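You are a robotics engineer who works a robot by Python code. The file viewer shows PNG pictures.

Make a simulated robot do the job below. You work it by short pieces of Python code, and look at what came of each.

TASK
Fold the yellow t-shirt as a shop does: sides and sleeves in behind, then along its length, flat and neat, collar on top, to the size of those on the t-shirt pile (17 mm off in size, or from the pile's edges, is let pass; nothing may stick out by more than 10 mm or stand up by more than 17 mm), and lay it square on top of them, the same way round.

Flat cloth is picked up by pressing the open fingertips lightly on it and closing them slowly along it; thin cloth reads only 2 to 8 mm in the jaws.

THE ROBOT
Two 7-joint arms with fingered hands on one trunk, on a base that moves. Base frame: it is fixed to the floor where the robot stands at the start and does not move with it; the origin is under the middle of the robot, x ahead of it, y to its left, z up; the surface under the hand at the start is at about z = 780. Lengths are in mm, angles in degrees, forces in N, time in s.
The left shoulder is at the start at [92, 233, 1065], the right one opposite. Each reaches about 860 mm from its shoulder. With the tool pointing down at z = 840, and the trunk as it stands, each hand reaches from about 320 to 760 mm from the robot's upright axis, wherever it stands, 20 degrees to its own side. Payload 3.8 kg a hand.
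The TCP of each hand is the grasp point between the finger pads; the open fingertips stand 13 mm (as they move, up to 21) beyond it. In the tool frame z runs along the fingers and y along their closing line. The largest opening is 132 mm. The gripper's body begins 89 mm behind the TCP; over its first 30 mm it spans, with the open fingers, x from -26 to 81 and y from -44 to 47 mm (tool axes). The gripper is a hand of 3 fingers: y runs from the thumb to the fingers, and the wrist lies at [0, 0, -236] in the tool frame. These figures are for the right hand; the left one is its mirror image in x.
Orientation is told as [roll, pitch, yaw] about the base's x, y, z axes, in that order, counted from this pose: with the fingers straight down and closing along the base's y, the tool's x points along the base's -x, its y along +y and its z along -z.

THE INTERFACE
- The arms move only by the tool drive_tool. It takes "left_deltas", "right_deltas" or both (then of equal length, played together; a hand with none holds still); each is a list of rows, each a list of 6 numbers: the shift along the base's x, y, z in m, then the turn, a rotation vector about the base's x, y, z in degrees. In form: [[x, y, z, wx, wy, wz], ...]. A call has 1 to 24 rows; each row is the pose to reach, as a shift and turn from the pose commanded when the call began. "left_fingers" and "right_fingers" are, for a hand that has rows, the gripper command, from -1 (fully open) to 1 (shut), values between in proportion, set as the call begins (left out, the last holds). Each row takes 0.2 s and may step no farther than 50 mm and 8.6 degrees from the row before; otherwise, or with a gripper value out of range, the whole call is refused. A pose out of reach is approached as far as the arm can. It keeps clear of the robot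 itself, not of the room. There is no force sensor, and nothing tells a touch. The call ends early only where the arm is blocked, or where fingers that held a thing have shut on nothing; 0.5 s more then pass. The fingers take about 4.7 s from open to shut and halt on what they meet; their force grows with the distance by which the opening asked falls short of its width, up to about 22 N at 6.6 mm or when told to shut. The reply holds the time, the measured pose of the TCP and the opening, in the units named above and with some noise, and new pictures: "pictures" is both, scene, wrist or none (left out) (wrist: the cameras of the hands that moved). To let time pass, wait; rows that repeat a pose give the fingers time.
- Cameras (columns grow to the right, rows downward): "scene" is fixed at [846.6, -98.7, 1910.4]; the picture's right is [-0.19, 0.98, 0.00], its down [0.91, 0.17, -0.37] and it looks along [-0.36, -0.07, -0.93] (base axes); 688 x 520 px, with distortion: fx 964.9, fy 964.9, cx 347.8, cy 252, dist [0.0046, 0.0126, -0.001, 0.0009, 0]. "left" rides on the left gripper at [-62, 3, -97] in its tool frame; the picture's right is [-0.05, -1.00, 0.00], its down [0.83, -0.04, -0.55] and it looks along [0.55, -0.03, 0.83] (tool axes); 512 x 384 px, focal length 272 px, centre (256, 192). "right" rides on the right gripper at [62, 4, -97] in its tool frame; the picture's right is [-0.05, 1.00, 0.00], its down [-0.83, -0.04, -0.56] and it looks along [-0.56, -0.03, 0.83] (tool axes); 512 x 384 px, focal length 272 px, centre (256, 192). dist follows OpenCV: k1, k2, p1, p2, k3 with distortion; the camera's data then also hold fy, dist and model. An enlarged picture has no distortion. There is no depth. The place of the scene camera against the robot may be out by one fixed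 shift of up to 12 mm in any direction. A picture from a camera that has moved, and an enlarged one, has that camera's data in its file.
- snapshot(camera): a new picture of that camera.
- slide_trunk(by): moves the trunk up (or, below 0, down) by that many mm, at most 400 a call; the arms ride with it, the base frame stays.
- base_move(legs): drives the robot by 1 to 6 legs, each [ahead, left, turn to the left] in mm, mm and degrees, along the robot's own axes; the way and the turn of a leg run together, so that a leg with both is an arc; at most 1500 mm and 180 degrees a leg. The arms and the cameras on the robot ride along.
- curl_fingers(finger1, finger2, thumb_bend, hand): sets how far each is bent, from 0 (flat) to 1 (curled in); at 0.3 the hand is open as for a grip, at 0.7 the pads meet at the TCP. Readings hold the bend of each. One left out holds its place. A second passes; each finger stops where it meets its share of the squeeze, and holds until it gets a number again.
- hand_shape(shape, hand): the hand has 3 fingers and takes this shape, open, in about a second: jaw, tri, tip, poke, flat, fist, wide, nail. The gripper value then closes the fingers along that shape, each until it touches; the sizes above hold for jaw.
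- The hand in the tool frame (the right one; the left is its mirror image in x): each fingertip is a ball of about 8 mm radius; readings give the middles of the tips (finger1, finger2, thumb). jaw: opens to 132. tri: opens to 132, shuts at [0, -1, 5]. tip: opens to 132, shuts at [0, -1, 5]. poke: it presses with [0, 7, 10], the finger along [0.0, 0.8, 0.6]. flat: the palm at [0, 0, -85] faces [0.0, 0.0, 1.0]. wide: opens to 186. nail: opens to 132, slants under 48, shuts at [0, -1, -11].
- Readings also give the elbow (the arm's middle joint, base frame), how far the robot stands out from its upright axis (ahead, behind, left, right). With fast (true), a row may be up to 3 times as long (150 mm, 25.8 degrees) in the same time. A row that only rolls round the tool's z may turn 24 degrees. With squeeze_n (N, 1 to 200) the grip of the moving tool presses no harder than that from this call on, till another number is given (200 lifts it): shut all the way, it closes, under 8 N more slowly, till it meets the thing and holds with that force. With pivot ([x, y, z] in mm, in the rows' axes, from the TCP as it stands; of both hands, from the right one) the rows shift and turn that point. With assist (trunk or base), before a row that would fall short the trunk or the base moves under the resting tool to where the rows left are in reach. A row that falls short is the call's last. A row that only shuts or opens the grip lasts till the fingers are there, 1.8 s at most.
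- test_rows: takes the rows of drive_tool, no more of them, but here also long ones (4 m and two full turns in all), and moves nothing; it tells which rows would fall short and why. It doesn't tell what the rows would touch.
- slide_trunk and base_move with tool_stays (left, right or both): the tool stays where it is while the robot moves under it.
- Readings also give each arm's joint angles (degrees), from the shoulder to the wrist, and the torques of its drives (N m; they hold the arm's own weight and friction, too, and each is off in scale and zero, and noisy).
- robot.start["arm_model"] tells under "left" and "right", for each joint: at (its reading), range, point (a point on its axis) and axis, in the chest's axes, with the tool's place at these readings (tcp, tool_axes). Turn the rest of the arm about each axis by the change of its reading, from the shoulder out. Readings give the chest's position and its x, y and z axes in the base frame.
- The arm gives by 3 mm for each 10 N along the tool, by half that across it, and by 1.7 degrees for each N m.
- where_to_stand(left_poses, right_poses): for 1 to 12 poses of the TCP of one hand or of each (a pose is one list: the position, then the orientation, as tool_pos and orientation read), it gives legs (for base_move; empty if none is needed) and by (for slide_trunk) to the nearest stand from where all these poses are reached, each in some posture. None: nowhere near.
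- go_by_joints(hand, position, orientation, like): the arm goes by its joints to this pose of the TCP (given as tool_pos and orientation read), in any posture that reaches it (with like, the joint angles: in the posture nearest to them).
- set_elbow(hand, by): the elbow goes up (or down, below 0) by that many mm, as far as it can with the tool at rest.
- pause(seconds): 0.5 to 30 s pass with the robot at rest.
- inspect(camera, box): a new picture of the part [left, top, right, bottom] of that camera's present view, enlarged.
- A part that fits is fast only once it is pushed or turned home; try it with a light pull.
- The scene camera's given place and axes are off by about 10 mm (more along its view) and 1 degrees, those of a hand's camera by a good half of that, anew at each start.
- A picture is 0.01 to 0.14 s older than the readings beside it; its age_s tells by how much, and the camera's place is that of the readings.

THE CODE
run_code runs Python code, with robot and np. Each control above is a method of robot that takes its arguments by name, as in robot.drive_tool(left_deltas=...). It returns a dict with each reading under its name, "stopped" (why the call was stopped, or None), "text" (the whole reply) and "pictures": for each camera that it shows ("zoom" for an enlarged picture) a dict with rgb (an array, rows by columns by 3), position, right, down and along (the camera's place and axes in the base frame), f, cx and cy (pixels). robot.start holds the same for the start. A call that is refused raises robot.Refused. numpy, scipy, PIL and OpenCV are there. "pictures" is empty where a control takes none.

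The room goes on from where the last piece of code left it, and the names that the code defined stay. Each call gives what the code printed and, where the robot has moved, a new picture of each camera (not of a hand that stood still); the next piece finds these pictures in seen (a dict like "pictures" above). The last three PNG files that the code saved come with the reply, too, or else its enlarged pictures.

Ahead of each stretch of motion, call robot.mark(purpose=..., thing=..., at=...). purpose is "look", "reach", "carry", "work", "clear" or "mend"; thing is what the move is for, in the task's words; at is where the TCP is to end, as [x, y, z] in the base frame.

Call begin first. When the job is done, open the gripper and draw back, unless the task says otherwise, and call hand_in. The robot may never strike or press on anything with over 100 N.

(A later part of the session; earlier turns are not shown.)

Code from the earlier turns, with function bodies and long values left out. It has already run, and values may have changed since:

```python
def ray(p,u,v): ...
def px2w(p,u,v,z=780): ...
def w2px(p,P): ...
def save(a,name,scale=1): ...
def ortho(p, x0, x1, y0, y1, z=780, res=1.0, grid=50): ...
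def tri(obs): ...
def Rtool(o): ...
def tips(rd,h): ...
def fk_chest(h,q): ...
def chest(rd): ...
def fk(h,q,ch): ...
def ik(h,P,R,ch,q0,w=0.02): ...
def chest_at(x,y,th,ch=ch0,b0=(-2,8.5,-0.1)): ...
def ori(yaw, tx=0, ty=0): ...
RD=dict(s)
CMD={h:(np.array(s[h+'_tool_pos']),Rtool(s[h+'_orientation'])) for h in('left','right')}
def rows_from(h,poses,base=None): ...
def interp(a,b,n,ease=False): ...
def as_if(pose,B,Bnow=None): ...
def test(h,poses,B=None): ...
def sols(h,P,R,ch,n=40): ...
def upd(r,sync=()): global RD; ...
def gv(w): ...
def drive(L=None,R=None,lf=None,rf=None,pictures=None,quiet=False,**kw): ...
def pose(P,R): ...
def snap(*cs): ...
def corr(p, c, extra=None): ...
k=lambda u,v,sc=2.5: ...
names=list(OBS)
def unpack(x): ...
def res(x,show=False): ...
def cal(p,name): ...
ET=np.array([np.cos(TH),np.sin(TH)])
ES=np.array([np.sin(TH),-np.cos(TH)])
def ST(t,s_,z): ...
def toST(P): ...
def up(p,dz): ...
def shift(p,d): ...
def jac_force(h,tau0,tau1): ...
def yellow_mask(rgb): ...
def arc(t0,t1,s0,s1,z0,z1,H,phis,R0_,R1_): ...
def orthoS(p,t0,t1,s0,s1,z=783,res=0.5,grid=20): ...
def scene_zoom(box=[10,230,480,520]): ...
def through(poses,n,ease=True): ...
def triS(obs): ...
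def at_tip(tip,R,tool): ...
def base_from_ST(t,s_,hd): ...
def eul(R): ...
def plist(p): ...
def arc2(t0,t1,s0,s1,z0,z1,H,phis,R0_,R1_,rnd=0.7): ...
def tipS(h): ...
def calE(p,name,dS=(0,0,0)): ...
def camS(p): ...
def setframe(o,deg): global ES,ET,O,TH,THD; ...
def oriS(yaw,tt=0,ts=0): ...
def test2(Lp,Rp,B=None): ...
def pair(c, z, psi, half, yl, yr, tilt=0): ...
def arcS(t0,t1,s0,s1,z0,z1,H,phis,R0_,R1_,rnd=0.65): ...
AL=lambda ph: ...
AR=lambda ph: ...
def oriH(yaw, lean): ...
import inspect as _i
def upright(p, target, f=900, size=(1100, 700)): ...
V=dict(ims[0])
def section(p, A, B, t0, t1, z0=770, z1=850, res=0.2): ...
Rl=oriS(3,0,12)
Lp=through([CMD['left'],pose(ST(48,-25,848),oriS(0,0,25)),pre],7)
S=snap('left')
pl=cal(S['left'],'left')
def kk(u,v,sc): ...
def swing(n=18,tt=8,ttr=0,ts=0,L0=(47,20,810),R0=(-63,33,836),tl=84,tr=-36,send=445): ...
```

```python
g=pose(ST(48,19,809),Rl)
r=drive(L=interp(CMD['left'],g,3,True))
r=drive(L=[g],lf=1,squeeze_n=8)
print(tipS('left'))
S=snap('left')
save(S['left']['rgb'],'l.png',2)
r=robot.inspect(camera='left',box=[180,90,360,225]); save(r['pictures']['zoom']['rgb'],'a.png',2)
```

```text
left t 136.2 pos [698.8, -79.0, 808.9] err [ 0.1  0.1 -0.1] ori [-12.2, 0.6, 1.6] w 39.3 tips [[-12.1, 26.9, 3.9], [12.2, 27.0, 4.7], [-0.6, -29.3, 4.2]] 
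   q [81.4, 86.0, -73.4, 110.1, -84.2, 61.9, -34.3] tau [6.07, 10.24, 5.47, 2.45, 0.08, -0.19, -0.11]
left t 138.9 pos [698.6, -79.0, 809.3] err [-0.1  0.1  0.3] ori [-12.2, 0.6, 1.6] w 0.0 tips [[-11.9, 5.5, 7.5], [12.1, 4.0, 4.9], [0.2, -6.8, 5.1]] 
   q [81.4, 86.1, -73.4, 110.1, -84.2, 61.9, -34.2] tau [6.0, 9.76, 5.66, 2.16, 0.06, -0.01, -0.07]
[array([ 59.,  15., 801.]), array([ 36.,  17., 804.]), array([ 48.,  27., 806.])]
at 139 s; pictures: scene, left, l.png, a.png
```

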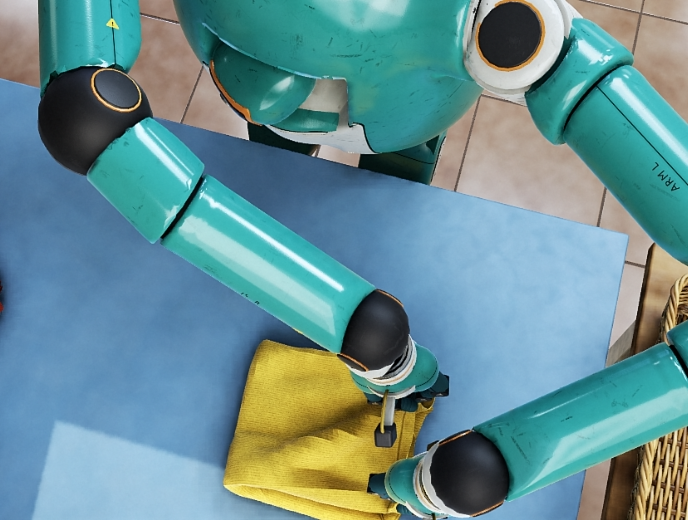

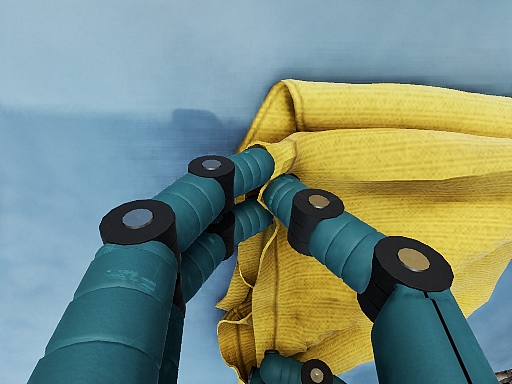

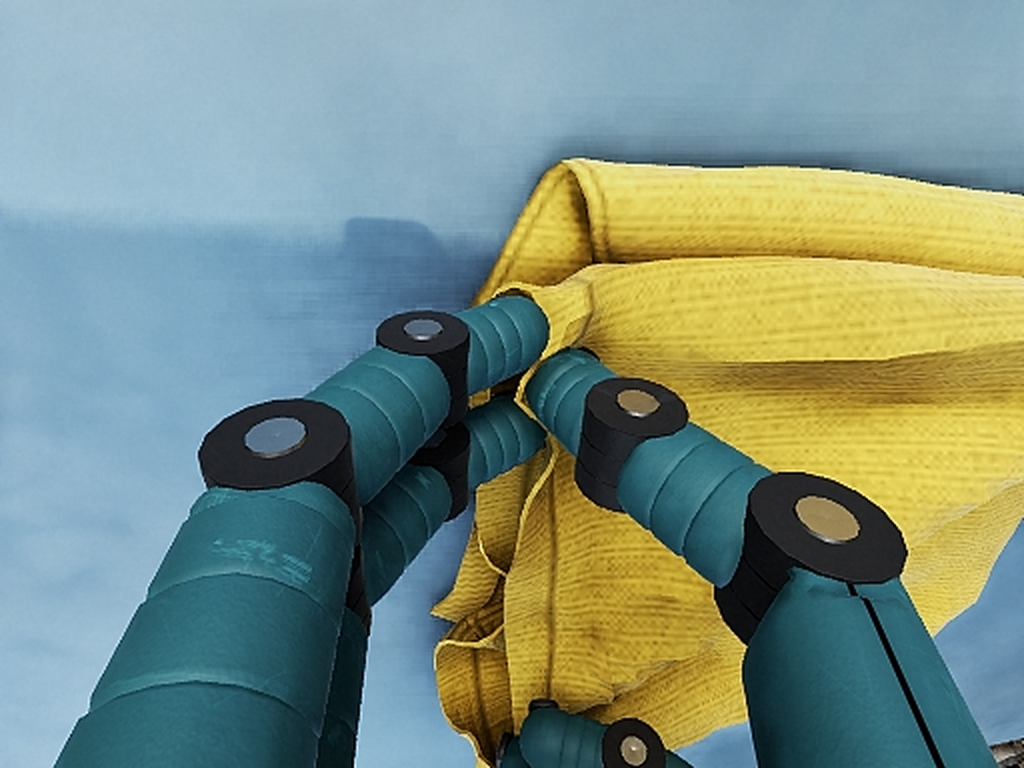

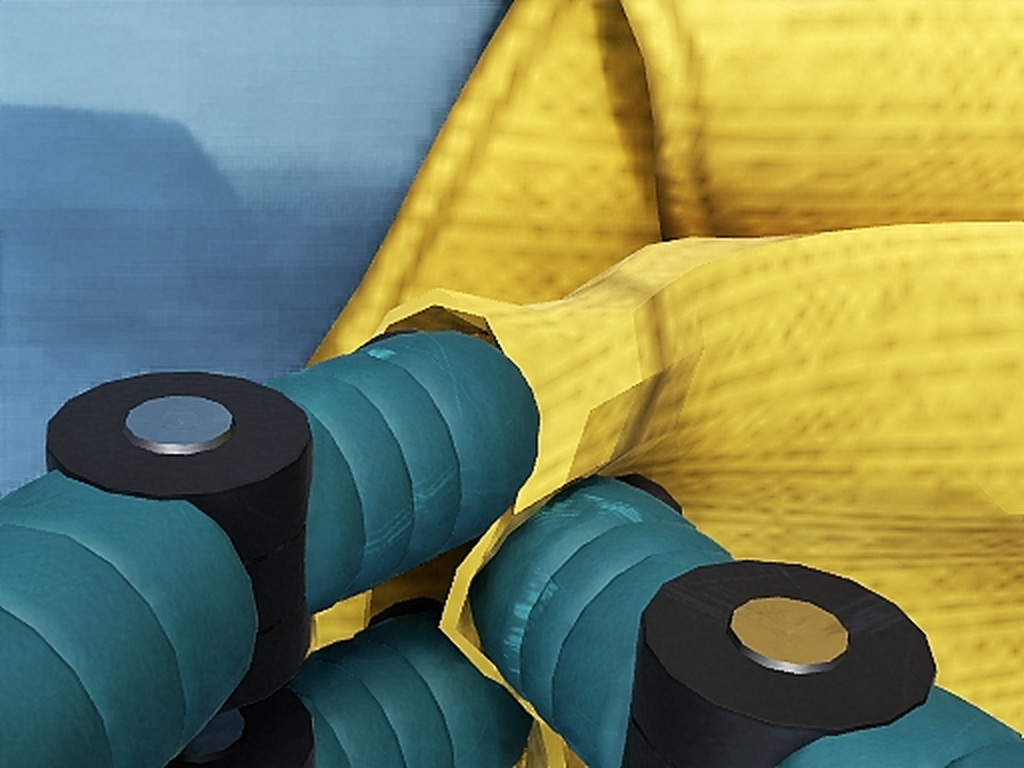

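```python
Ls,Rs=swing(n=24,tt=7,L0=(48,19,809),tl=84,tr=-36,send=442)
Rs[0]=(Rs[0][0],Rs[0][1])
robot.mark(purpose='mend',thing='hem half of the yellow t-shirt (open the length fold again)',at=list(map(float,Ls[-1][0])))
r=drive(L=Ls[:8],R=Rs[:8])
S=snap('left','right')
save(S['left']['rgb'],'l.png',2); save(S['right']['rgb'],'r.png',2)
print(tipS('left'),tipS('right'))
```

```text
left t 141.2 pos [729.8, -169.1, 962.8] err [-0.  -0.2  0.9] ori [-8.5, -1.7, 1.2] w 0.0 tips [[-11.9, 5.5, 7.5], [12.1, 4.0, 4.9], [0.2, -6.8, 5.1]] 
   q [103.1, 74.6, -68.6, 103.3, -78.8, 84.5, -23.2] tau [8.12, 7.45, 6.11, 1.69, 0.04, -0.18, -0.05]
right t 141.2 pos [609.5, -176.7, 972.5] err [-0.9  0.6  0.6] ori [-8.4, 1.2, -173.3] w 0.0 tips [[12.5, 0.1, 5.7], [-11.9, 5.5, 6.4], [-0.2, -6.5, 4.3]] 
   q [142.2, 18.6, -99.1, 81.3, 127.7, -63.7, 151.6] tau [18.19, 10.3, 4.52, -4.81, 0.08, 0.14, 0.04]
[array([ 93., 104., 955.]), array([ 69., 106., 957.]), array([ 81., 116., 959.])] [array([-27., 116., 967.]), array([-50., 124., 965.]), array([-40., 111., 969.])]
at 141 s; pictures: scene, right, left, l.png, r.png
```

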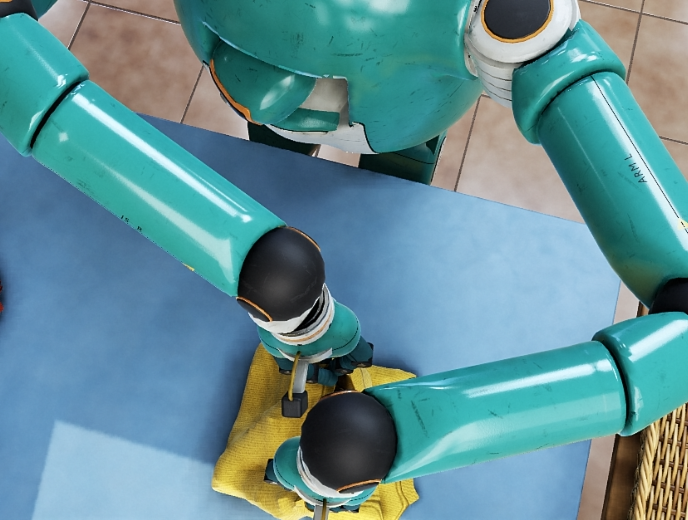

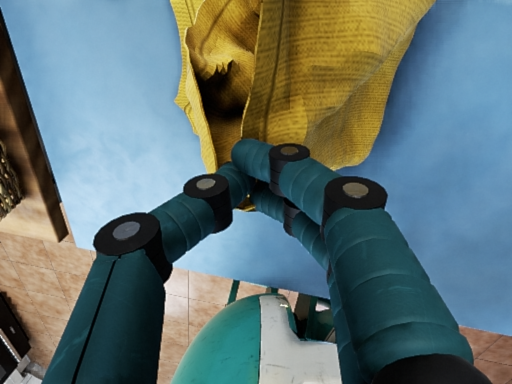

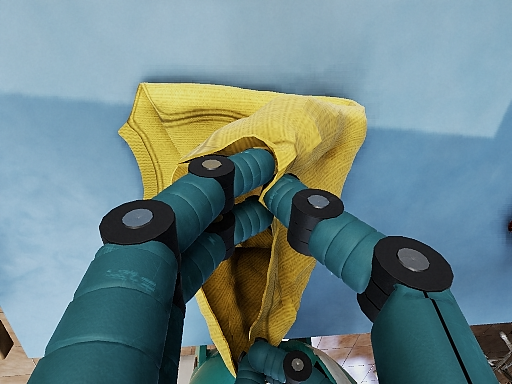

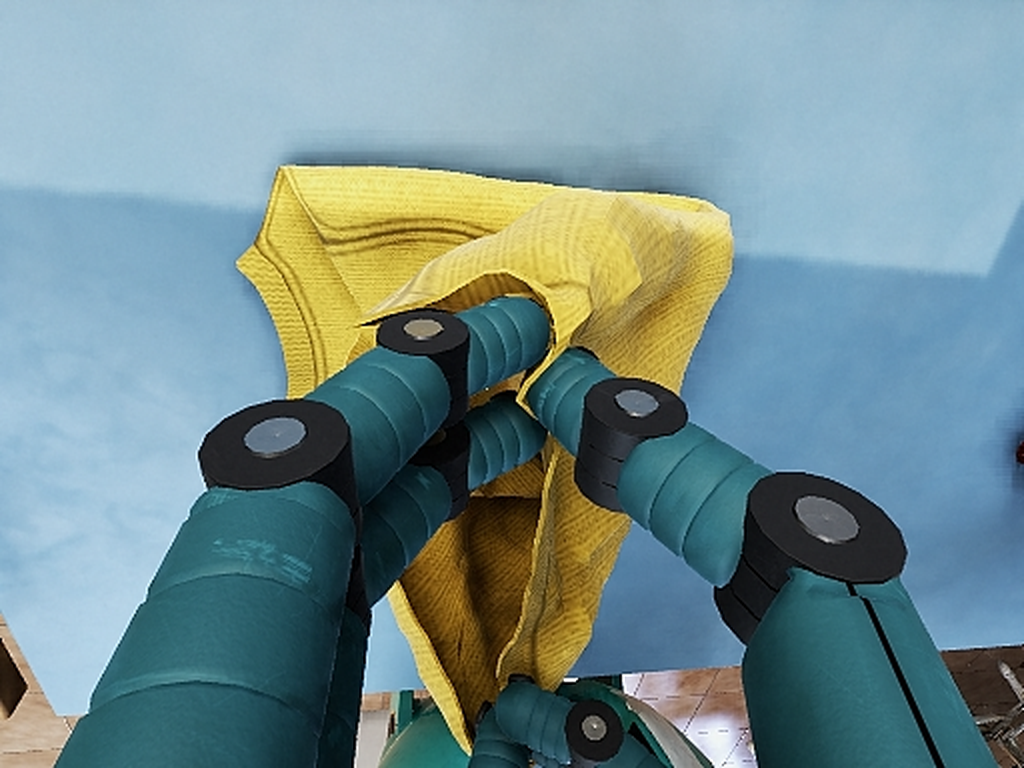

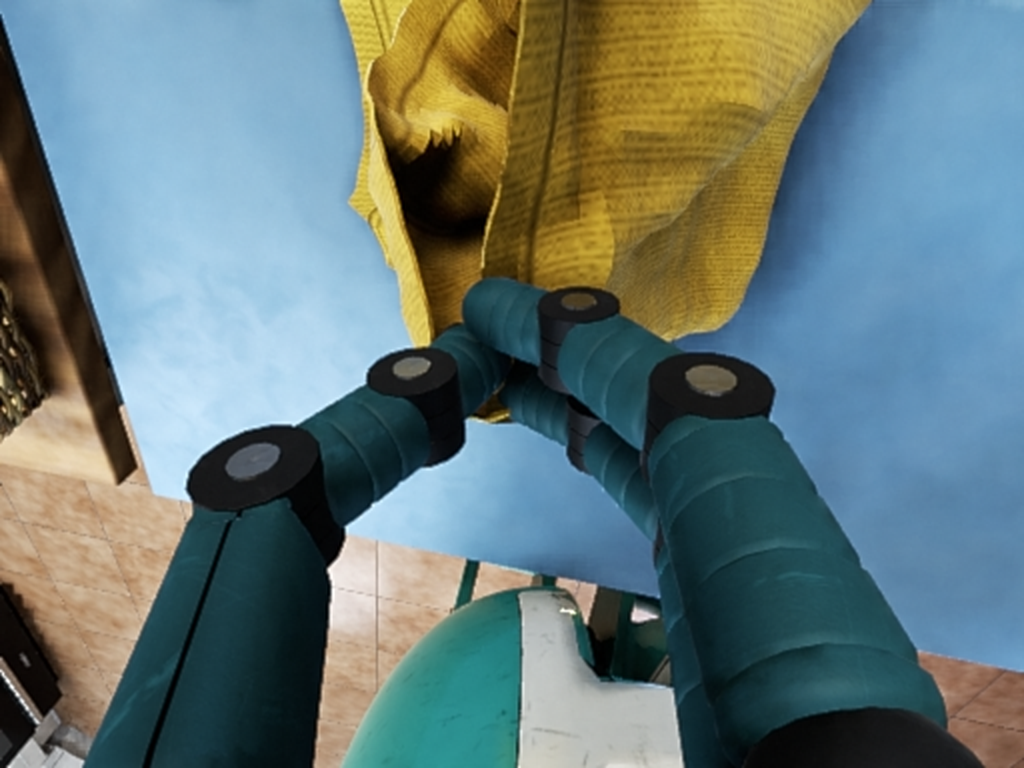

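```python
r=drive(L=Ls[8:],R=Rs[8:])
S=snap('left','right')
save(S['left']['rgb'],'l.png',2); save(S['right']['rgb'],'r.png',2)
sc=scene_zoom([10,230,480,520]); save(orthoS(sc,-160,160,-20,520,z=790,res=0.5),'b.png',1.2)
print(tipS('left'),tipS('right'))
```

```text
left t 145.9 pos [728.3, -502.2, 802.9] err [1.7 0.5 0.9] ori [-0.7, -6.2, -1.2] w 0.0 tips [[-11.9, 5.5, 7.5], [12.1, 4.0, 4.9], [0.2, -6.8, 5.1]] 
   q [109.1, 4.8, -82.6, 37.4, -93.5, 77.1, -22.0] tau [11.13, 2.19, 3.84, 3.81, 0.59, -0.13, -0.03]
right t 145.9 pos [605.7, -499.4, 800.1] err [-1.  -1.   0.1] ori [-0.5, 1.1, -176.2] w 0.0 tips [[12.5, 0.1, 5.7], [-11.9, 5.5, 6.4], [-0.2, -6.5, 4.3]] 
   q [125.3, 52.6, -121.2, 107.9, 100.0, -48.8, 145.0] tau [18.67, 3.78, 5.29, -2.8, -0.34, 0.75, -0.13]
[array([ 98., 436., 797.]), array([ 74., 437., 797.]), array([ 86., 448., 798.])] [array([-24., 440., 795.]), array([-48., 447., 793.]), array([-38., 434., 796.])]
at 146 s; pictures: scene, right, left, l.png, r.png, b.png
```

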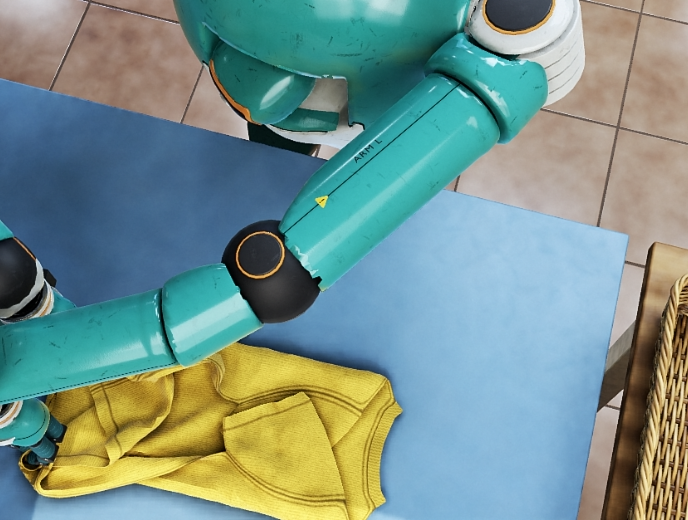

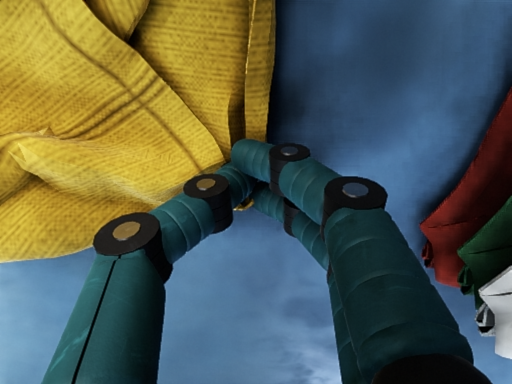

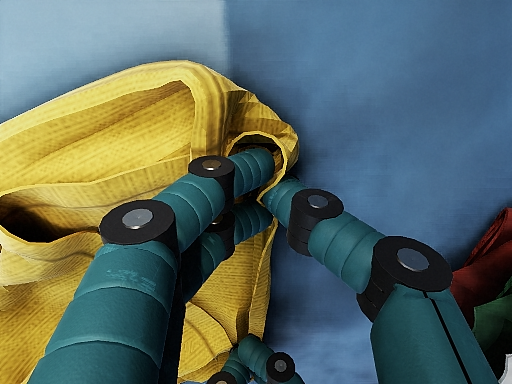

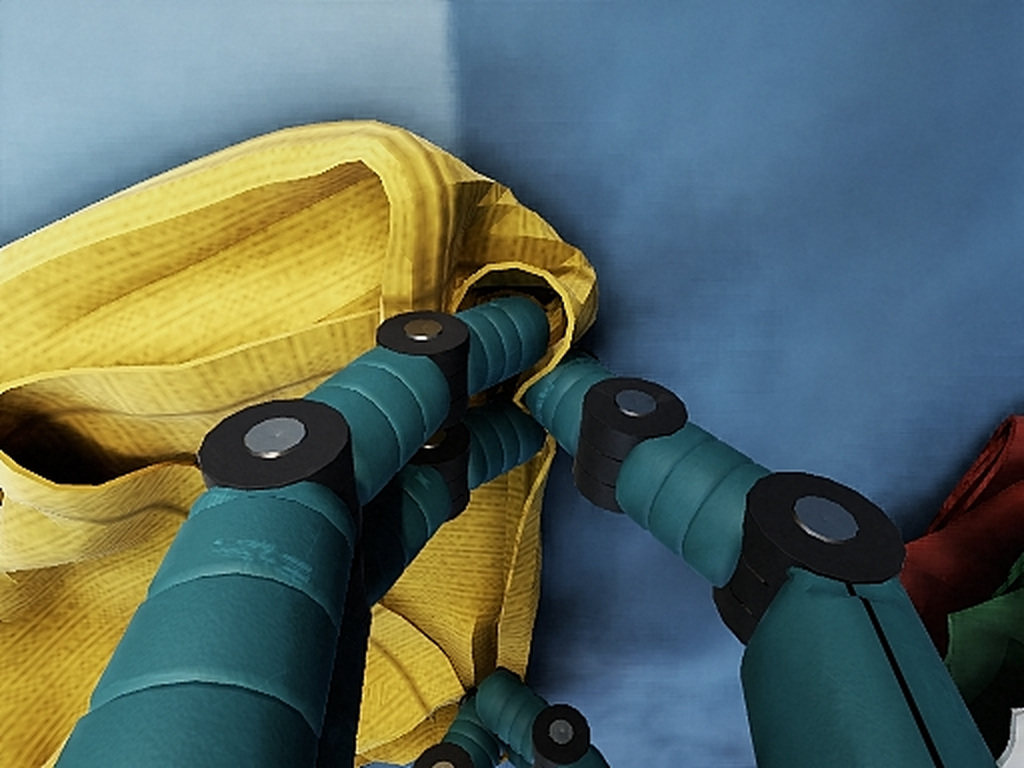

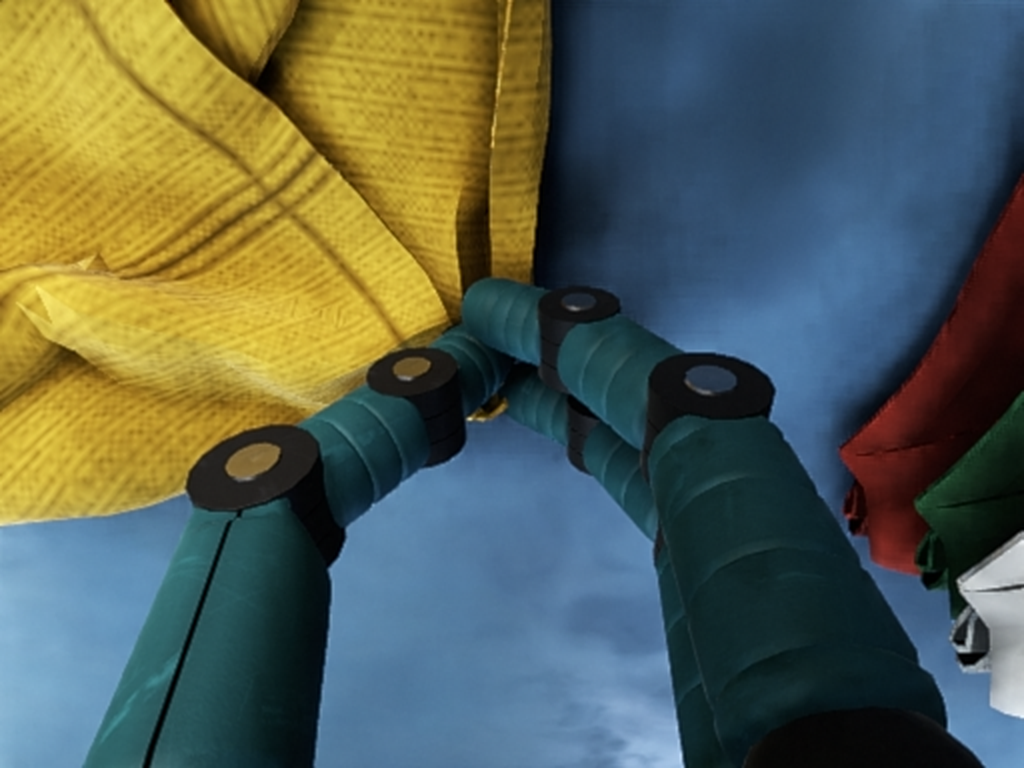

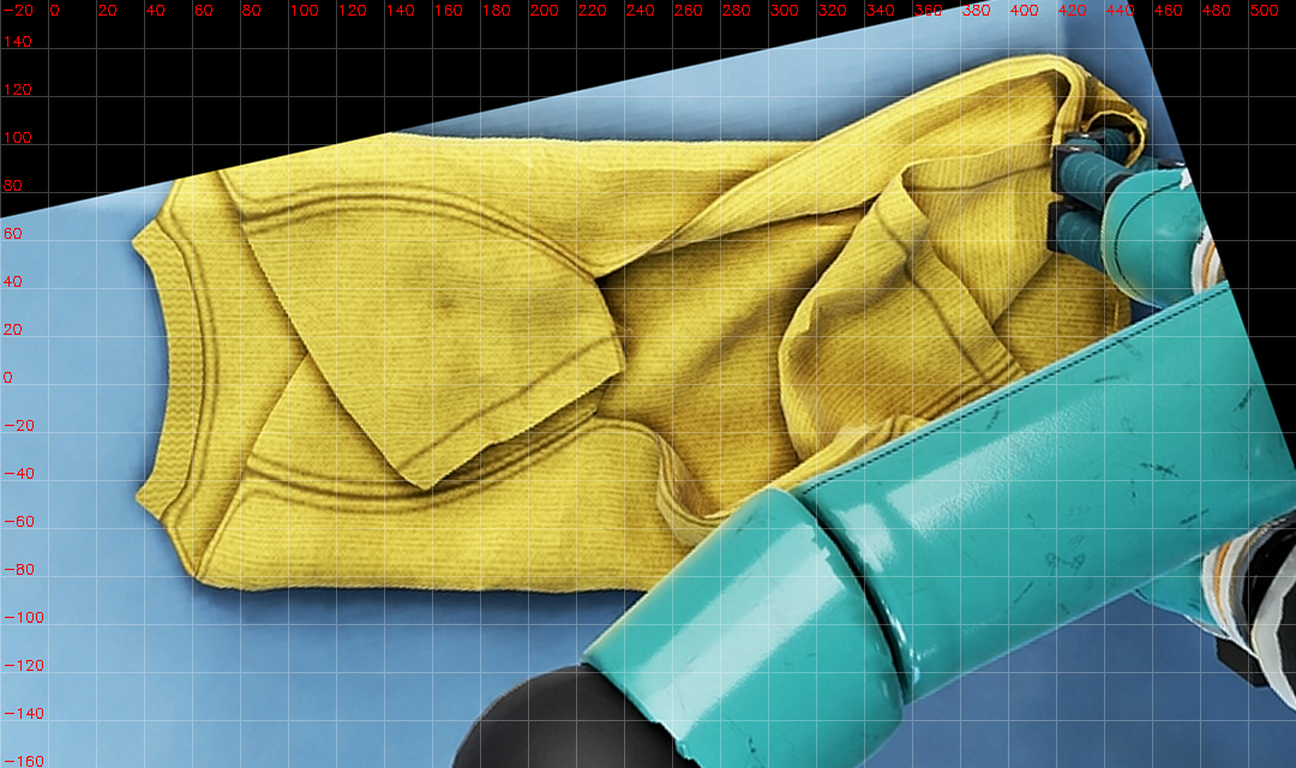

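```python
def sh(p,dt=0,ds=0,dz=0): return (p[0]+np.r_[dt*ET+ds*ES,dz],p[1])
robot.mark(purpose='clear',thing='hem of the yellow t-shirt',at=list(map(float,sh(CMD['left'],0,12,75)[0])))
L0=CMD['left'];R0=CMD['right']
Lp=[sh(L0,0,a,b) for a,b in[(1,0),(4,0),(7,0),(10,1),(12,3),(13,10),(13,22),(13,38),(12,55)]]
Rp=[sh(R0,0,a,b) for a,b in[(1,0),(4,0),(7,0),(10,1),(12,3),(13,10),(13,22),(13,38),(12,55)]]
print(test2(Lp,Rp))
r=drive(L=Lp,R=Rp,lf=gv(32),rf=gv(32),squeeze_n=10)
S=snap('left','right')
save(S['left']['rgb'],'l.png',2); save(S['right']['rgb'],'r.png',2)
print(tipS('left'),tipS('right'))
```

```text
every row is in reach
left t 148.9 pos [727.0, -513.6, 856.6] err [ 0.6  1.1 -0.4] ori [-0.2, -6.3, -1.2] w 33.8 tips [[-12.3, 23.7, 4.6], [11.7, 23.3, 5.0], [0.0, -25.5, 3.7]] 
   q [114.4, 3.7, -80.6, 34.4, -91.3, 82.1, -23.4] tau [12.46, 4.31, 3.33, 3.42, 0.35, 0.16, 0.06]
right t 148.9 pos [604.5, -511.1, 854.8] err [-1.9 -0.7 -0.2] ori [-0.2, 1.0, -176.0] w 31.2 tips [[11.6, 23.6, 5.2], [-11.6, 23.8, 4.6], [-0.3, -24.1, 3.8]] 
   q [131.1, 57.8, -119.7, 110.2, 105.4, -54.3, 140.5] tau [18.07, 3.35, 5.29, -4.65, -0.21, 0.27, -0.06]
Traceback (most recent call last):
  File "code97", line 10, in <module>
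    print(tipS('left'),tipS('right'))
          ~~~~^^^^^^^^
  File "code55", line 2, in tipS
    def tipS(h): return [np.r_[toST(p),p[2]].round(0) for p in tips(RD,h)]
                                                               ~~~~^^^^^^
  File "code5", line 12, in tips
    def tips(rd,h): return np.array(rd[h+'_tool_pos'])+np.array(rd[h+'_fingertips'])@Rtool(rd[h+'_orientation']).T
                                                                                     ~~~~~^^^^^^^^^^^^^^^^^^^^^^
  File "code5", line 11, in Rtool
    def Rtool(o): return Rot.from_euler('xyz',o,degrees=True).as_matrix()@R0
                         ~~~~~~~~~~~~~~~~~~~~~~~~~~~~~~~~~~~~~~~~~~~~~~~~^~~
ValueError: setting an array element with a sequence. The requested array has an inhomogeneous shape after 2 dimensions. The detected shape was (2, 3) + inhomogeneous part.
at 149 s; pictures: scene, right, left, l.png, r.png
```

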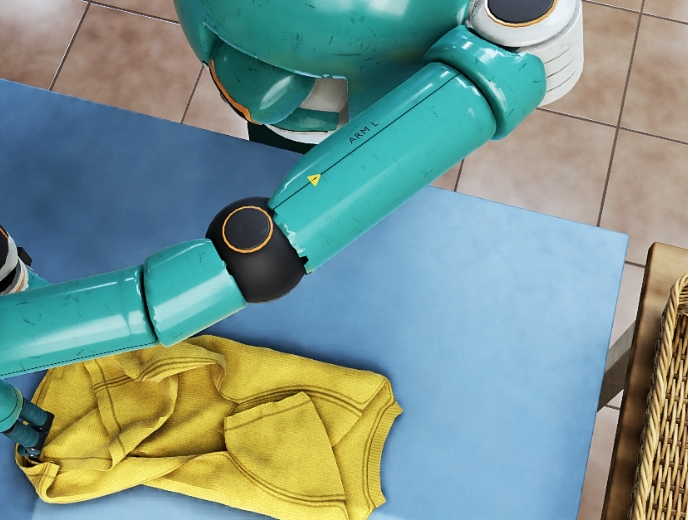

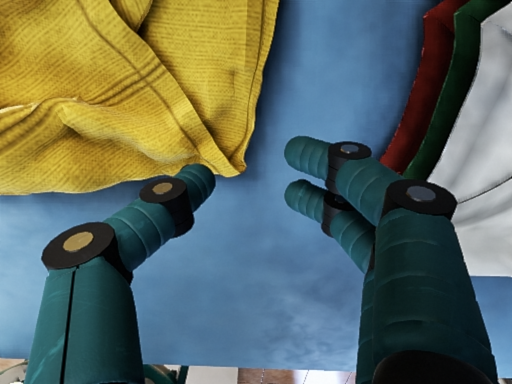

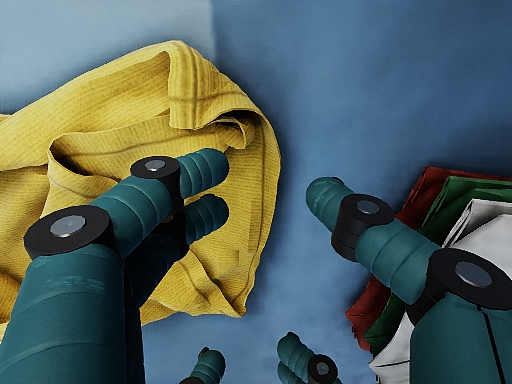

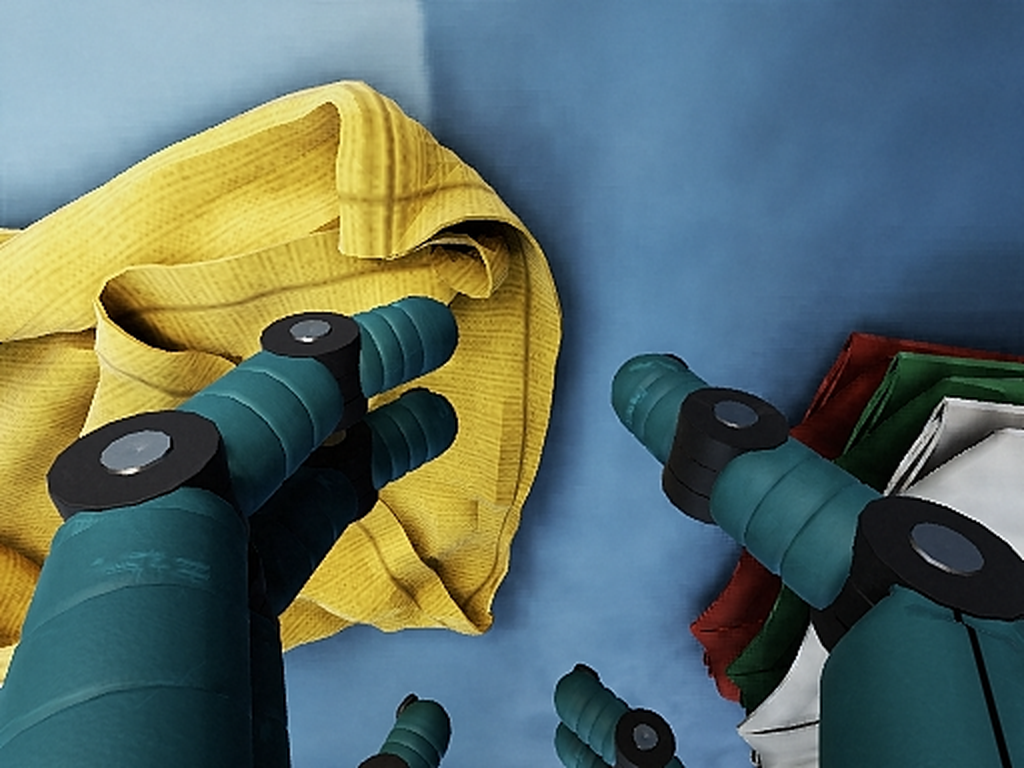

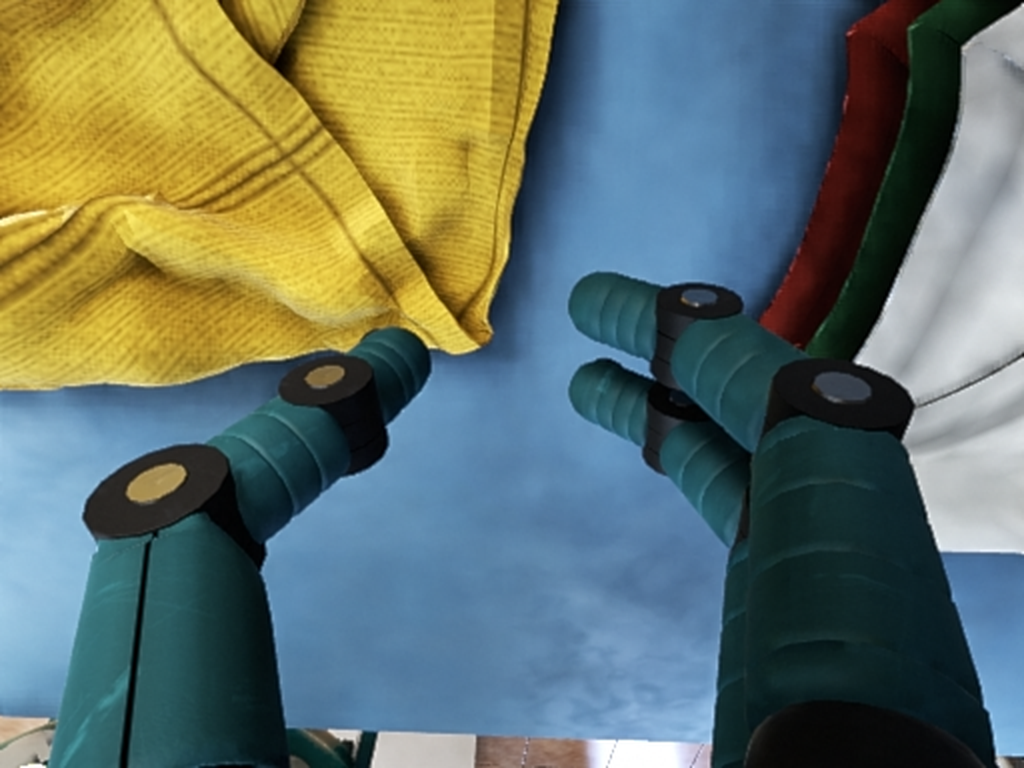

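```python
R0=np.diag([-1.,1.,-1.])
print(tipS('left'),tipS('right'))
import types
used=set()
for k_,v_ in list(globals().items()):
    if isinstance(v_,types.FunctionType):
        def names(c):
            s=set(c.co_names)
            for x in c.co_consts:
                if isinstance(x,types.CodeType): s|=names(x)
            return s
        used|={n for n in names(v_.__code__) if n in globals() and not isinstance(globals()[n],(types.FunctionType,types.ModuleType,type))}
print(sorted(used))
sc=scene_zoom([0,300,260,520]); save(sc['rgb'],'a.png',1.8)
sc2=scene_zoom([0,300,420,520]); save(orthoS(sc2,-130,170,10,520,z=790,res=0.4),'b.png',1.0)
PS1=sc; S=snap('left','right'); PL1=cal(S['left'],'left'); PR1=cal(S['right'],'right')
```

```text
[array([ 97., 429., 853.]), array([ 74., 430., 850.]), array([ 85., 478., 853.])] [array([-24., 475., 850.]), array([-47., 477., 850.]), array([-40., 429., 851.])]
['AM', 'CAL', 'CMD', 'CMD0', 'EDG', 'ES', 'ET', 'FT', 'LOG', 'O', 'OBS', 'R0', 'RD', 'T', 'TH', 'THD', 'V', 'rng', 'robot']
at 149 s; pictures: a.png, b.png
```

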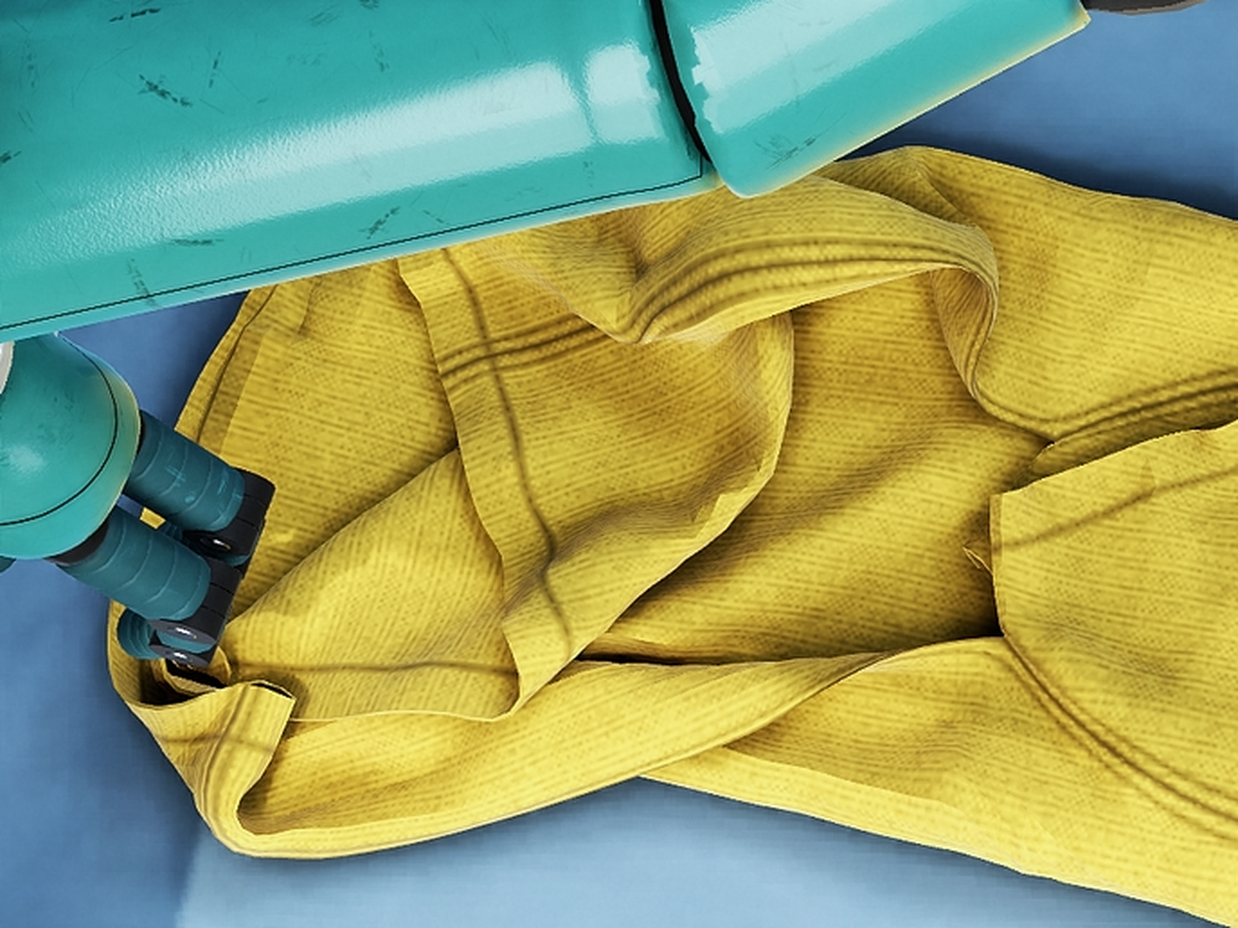

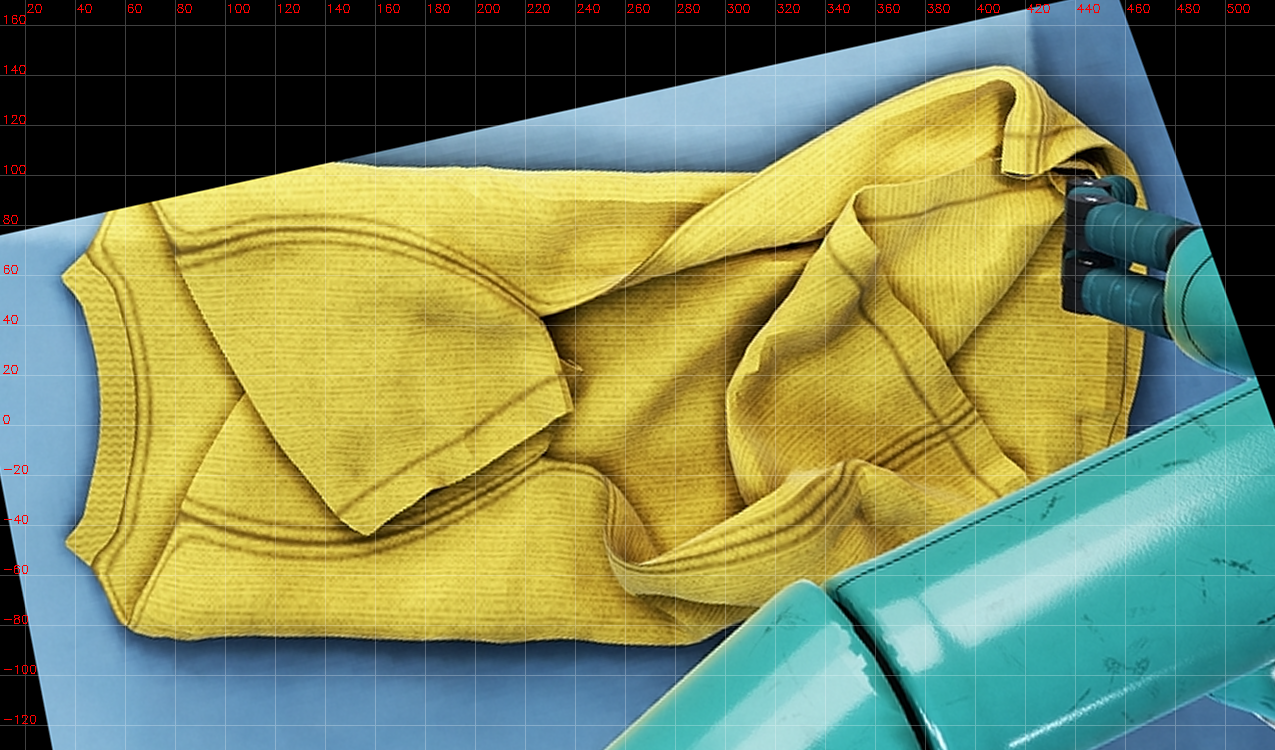

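```python
zl=cal(robot.inspect(camera='left',box=[110,20,310,170])['pictures']['zoom'],'left')
zr=cal(robot.inspect(camera='right',box=[20,0,270,188])['pictures']['zoom'],'right')
save(zl['rgb'],'a.png',2); save(zr['rgb'],'b.png',2)
zs=scene_zoom([0,350,200,510]); save(zs['rgb'],'c.png',1.8)
print(RD['robot x, y, heading'],RD['stands out'],RD['chest position'],RD['trunk travel left (down, up)'],RD['left_elbow'],RD['right_elbow'])
```

```text
[179.1, -262.8, -12.9] [660.0, 280.0, 320.0, 440.0] [207.5, -268.5, 1118.3] [-415.0, 67.0] [559.1, -250.1, 1116.1] [431.1, -697.0, 1255.1]
at 149 s; pictures: a.png, b.png, c.png
```

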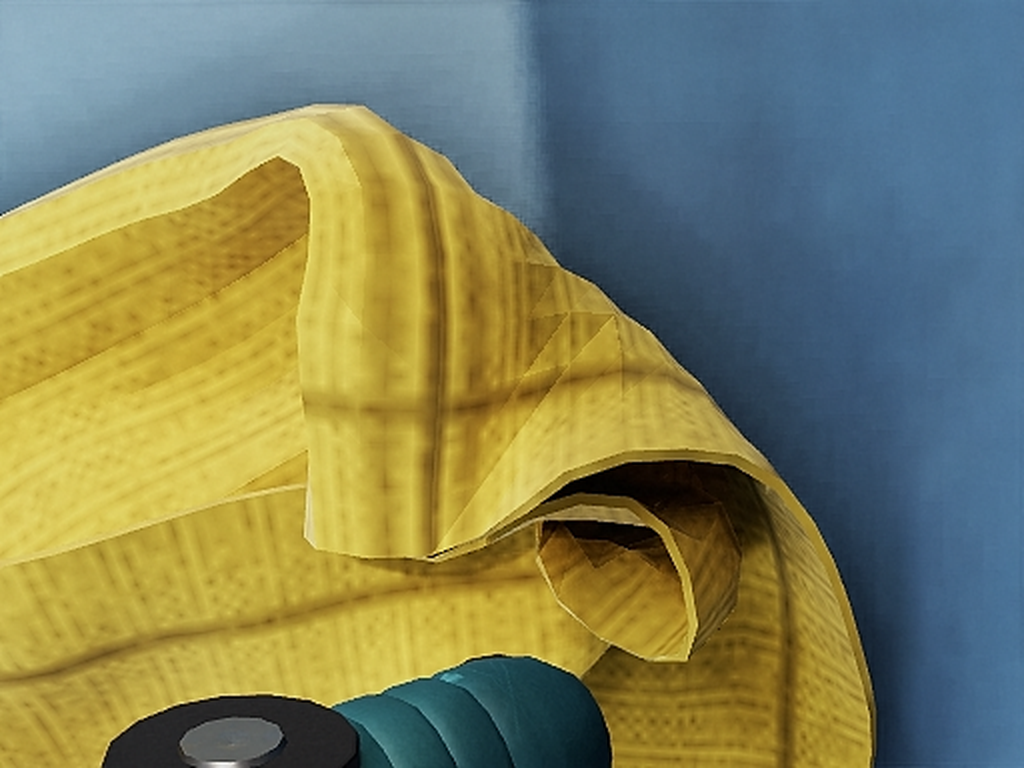

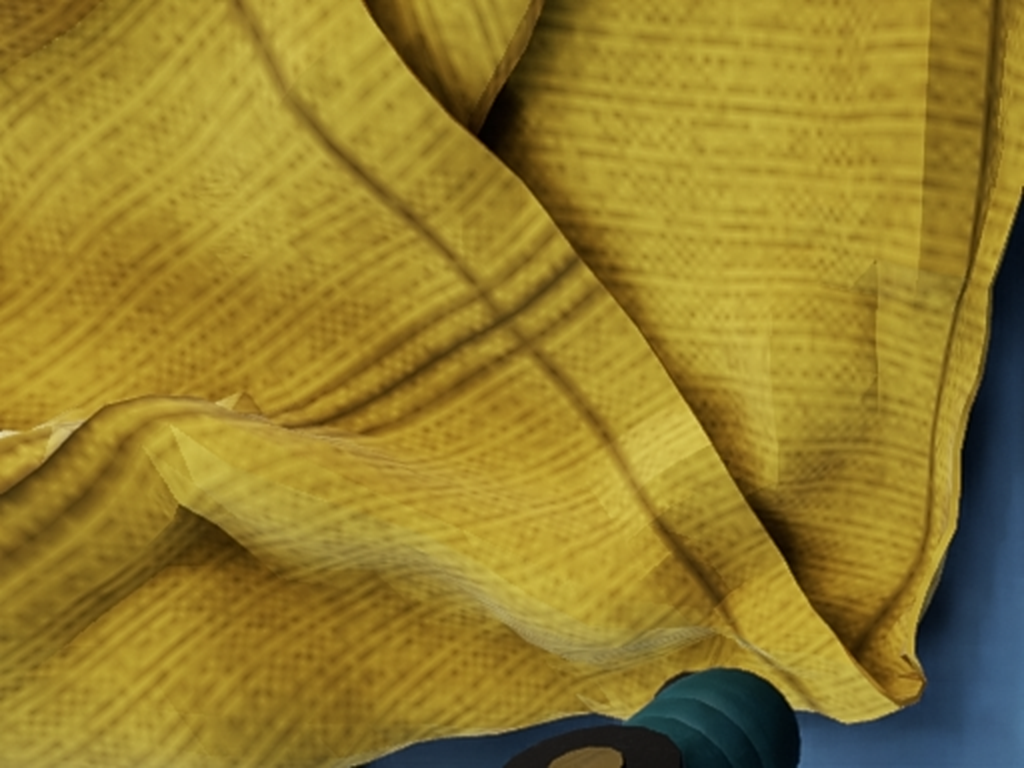

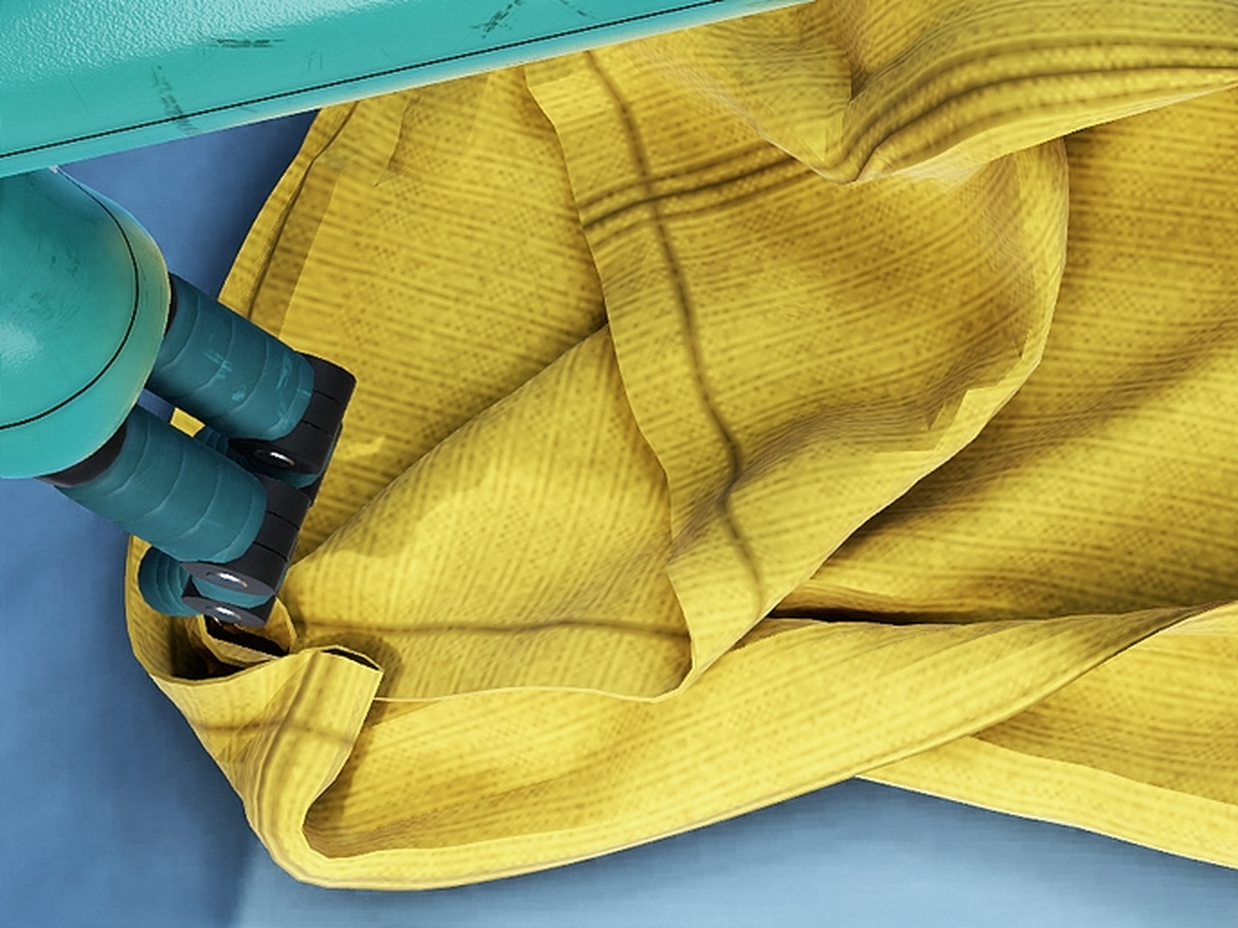

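```python
for nm,a,b in [('ear tip',(306,538),(382,672)),('ear stitch edge',(303,403),(350,738)),('ear knee inner',(281,157),(322,856)),('ear hem kink',(435,559),(305,650)),('ear stitch x seam',(438,411),(285,727)),('front hem',(760,462),(165,678))]:
    print(nm,triS([(zl,*kk(*a,2)),(zs,*kk(*b,1.8))]))
for nm,a,b in [('near seam hem',(583,261),(583,226)),('near seam x stitch',(503,318),(653,193)),('peak',(238,393),(850,182)),('cross',(478,135),(610,325)),('hem kink',(705,440),(545,108))]:
    print(nm,triS([(zr,*kk(*a,2)),(zs,*kk(*b,1.8))]))
print(triS([(PR1,*kk(490,342,2)),(PL1,*kk(490,630,2))]))
print(triS([(PR1,*kk(318,124,2)),(zs,*kk(583,226,1.8))]))
```

```text
ear tip (array([103.5, 402.8, 814.4]), [[-0.9, -2.9], [0.0, -1.7]])
ear stitch edge (array([116.9, 404.3, 815.8]), [[-0.6, -3.4], [0.3, -1.8]])
ear knee inner (array([138.5, 403.4, 811.7]), [[-0.1, -7.3], [1.4, -3.4]])
ear hem kink (array([103.2, 417. , 820.1]), [[-0.8, -2.5], [-0.0, -1.4]])
ear stitch x seam (array([117.1, 417.2, 816.1]), [[-1.0, -5.8], [0.4, -3.1]])
front hem (array([111.6, 448.4, 801.8]), [[-1.8, -7.4], [-0.1, -4.6]])
near seam hem (array([  4.6, 399.6, 789.4]), [[-0.4, -8.0], [1.7, -5.4]])
near seam x stitch (array([ -4. , 387.3, 790.7]), [[-0.5, -4.5], [0.8, -3.1]])
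peak (array([-14.8, 348. , 793.3]), [[-1.5, -5.8], [0.7, -4.3]])
cross (array([ 21.1, 387.9, 787.9]), [[-0.0, -16.3], [4.3, -9.7]])
hem kink (array([-17.8, 414.6, 792.6]), [[-2.1, -10.7], [0.7, -8.3]])
(array([-60.7, 446.9, 798.1]), [[-1.6, 0.0], [1.2, -0.0]])
(array([  5.6, 398.7, 792.4]), [[-0.1, -3.2], [1.4, -4.3]])
at 149 s; pictures: none, as the robot has not moved
```

```python
def short(txt): return txt.replace('with assist the robot looks for a place from which the rows are in reach','')[:420]
def P_(t,s,z,yaw,tt=0,ts=0): return pose(ST(t,s,z),oriS(yaw,tt,ts))
def seq(tl1=12,tl2=28,tr=15):
    Lk=[P_(112,415,980,0,tl1),P_(112,415,980,0,tl1),P_(112,415,980,0,tl1),P_(112,415,814,0,tl1),P_(130,425,850,50,tl2-6),P_(166,432,840,85,tl2),P_(100,462,865,90,10),P_(36,478,803,90,0),P_(60,400,950,90,0),P_(60,330,950,60,0)]
    Rk=[P_(-40,430,860,-110),P_(-2,390,798,-54),P_(-110,420,845,-80,tr),P_(-110,420,845,-80,tr),P_(-120,425,850,-85,tr),P_(-153,432,840,-90,tr),P_(-110,455,860,-90,tr+5),P_(-110,455,860,-90,tr+10),P_(-110,455,860,-90,tr+10),P_(-22,478,803,-90,0)]
    return Lk,Rk
Lk,Rk=seq()
print('here',short(test2(Lk,Rk)))
for s_,hd in [(300,-8),(380,-4),(440,-4)]:
    B=base_from_ST(-468-(s_-213)*0.05,s_,hd); print(s_,hd,np.round(B),short(test2(Lk,Rk,B)))
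# second pinch at the collar end from other stands
for s_,hd in [(213,-12.9),(260,-8),(300,-8),(300,0),(340,0),(380,-4)]:
    B=base_from_ST(-468-(s_-213)*0.05,s_,hd)
    print('collar',s_,hd,short(test2([P_(75,470,860,0,5),P_(75,260,1000,0),P_(75,60,805,0)],[P_(-62,470,860,-176),P_(-62,260,1000,-176),P_(-62,60,805,-176)],B)))
```

```text
here right hand would fall short: row 6 (row 6: joint 3, 4 at its end (1 is at the shoulder); short by 6.0 mm and 1.0 degrees; another posture of the arm reaches the last pose; )
300 -8 [ 173. -350.   -8.] every row is in reach
380 -4 [ 168. -430.   -4.] every row is in reach
440 -4 [ 163. -490.   -4.] every row is in reach
collar 213 -12.9 every row is in reach
collar 260 -8 every row is in reach
collar 300 -8 every row is in reach
collar 300 0 every row is in reach
collar 340 0 every row is in reach
collar 380 -4 right hand would fall short: row 3 (row 3: joint 2 at its end (1 is at the shoulder); short by 63.0 mm and 0.0 degrees; no clear posture reaches the last pose from here; it does with the base 71.0 mm ahead and 71.0 to the left; it does with the tool turned by [19.0, -23.0, 0.0] degrees about the base axes; with assist the robot
at 149 s; pictures: scene
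```

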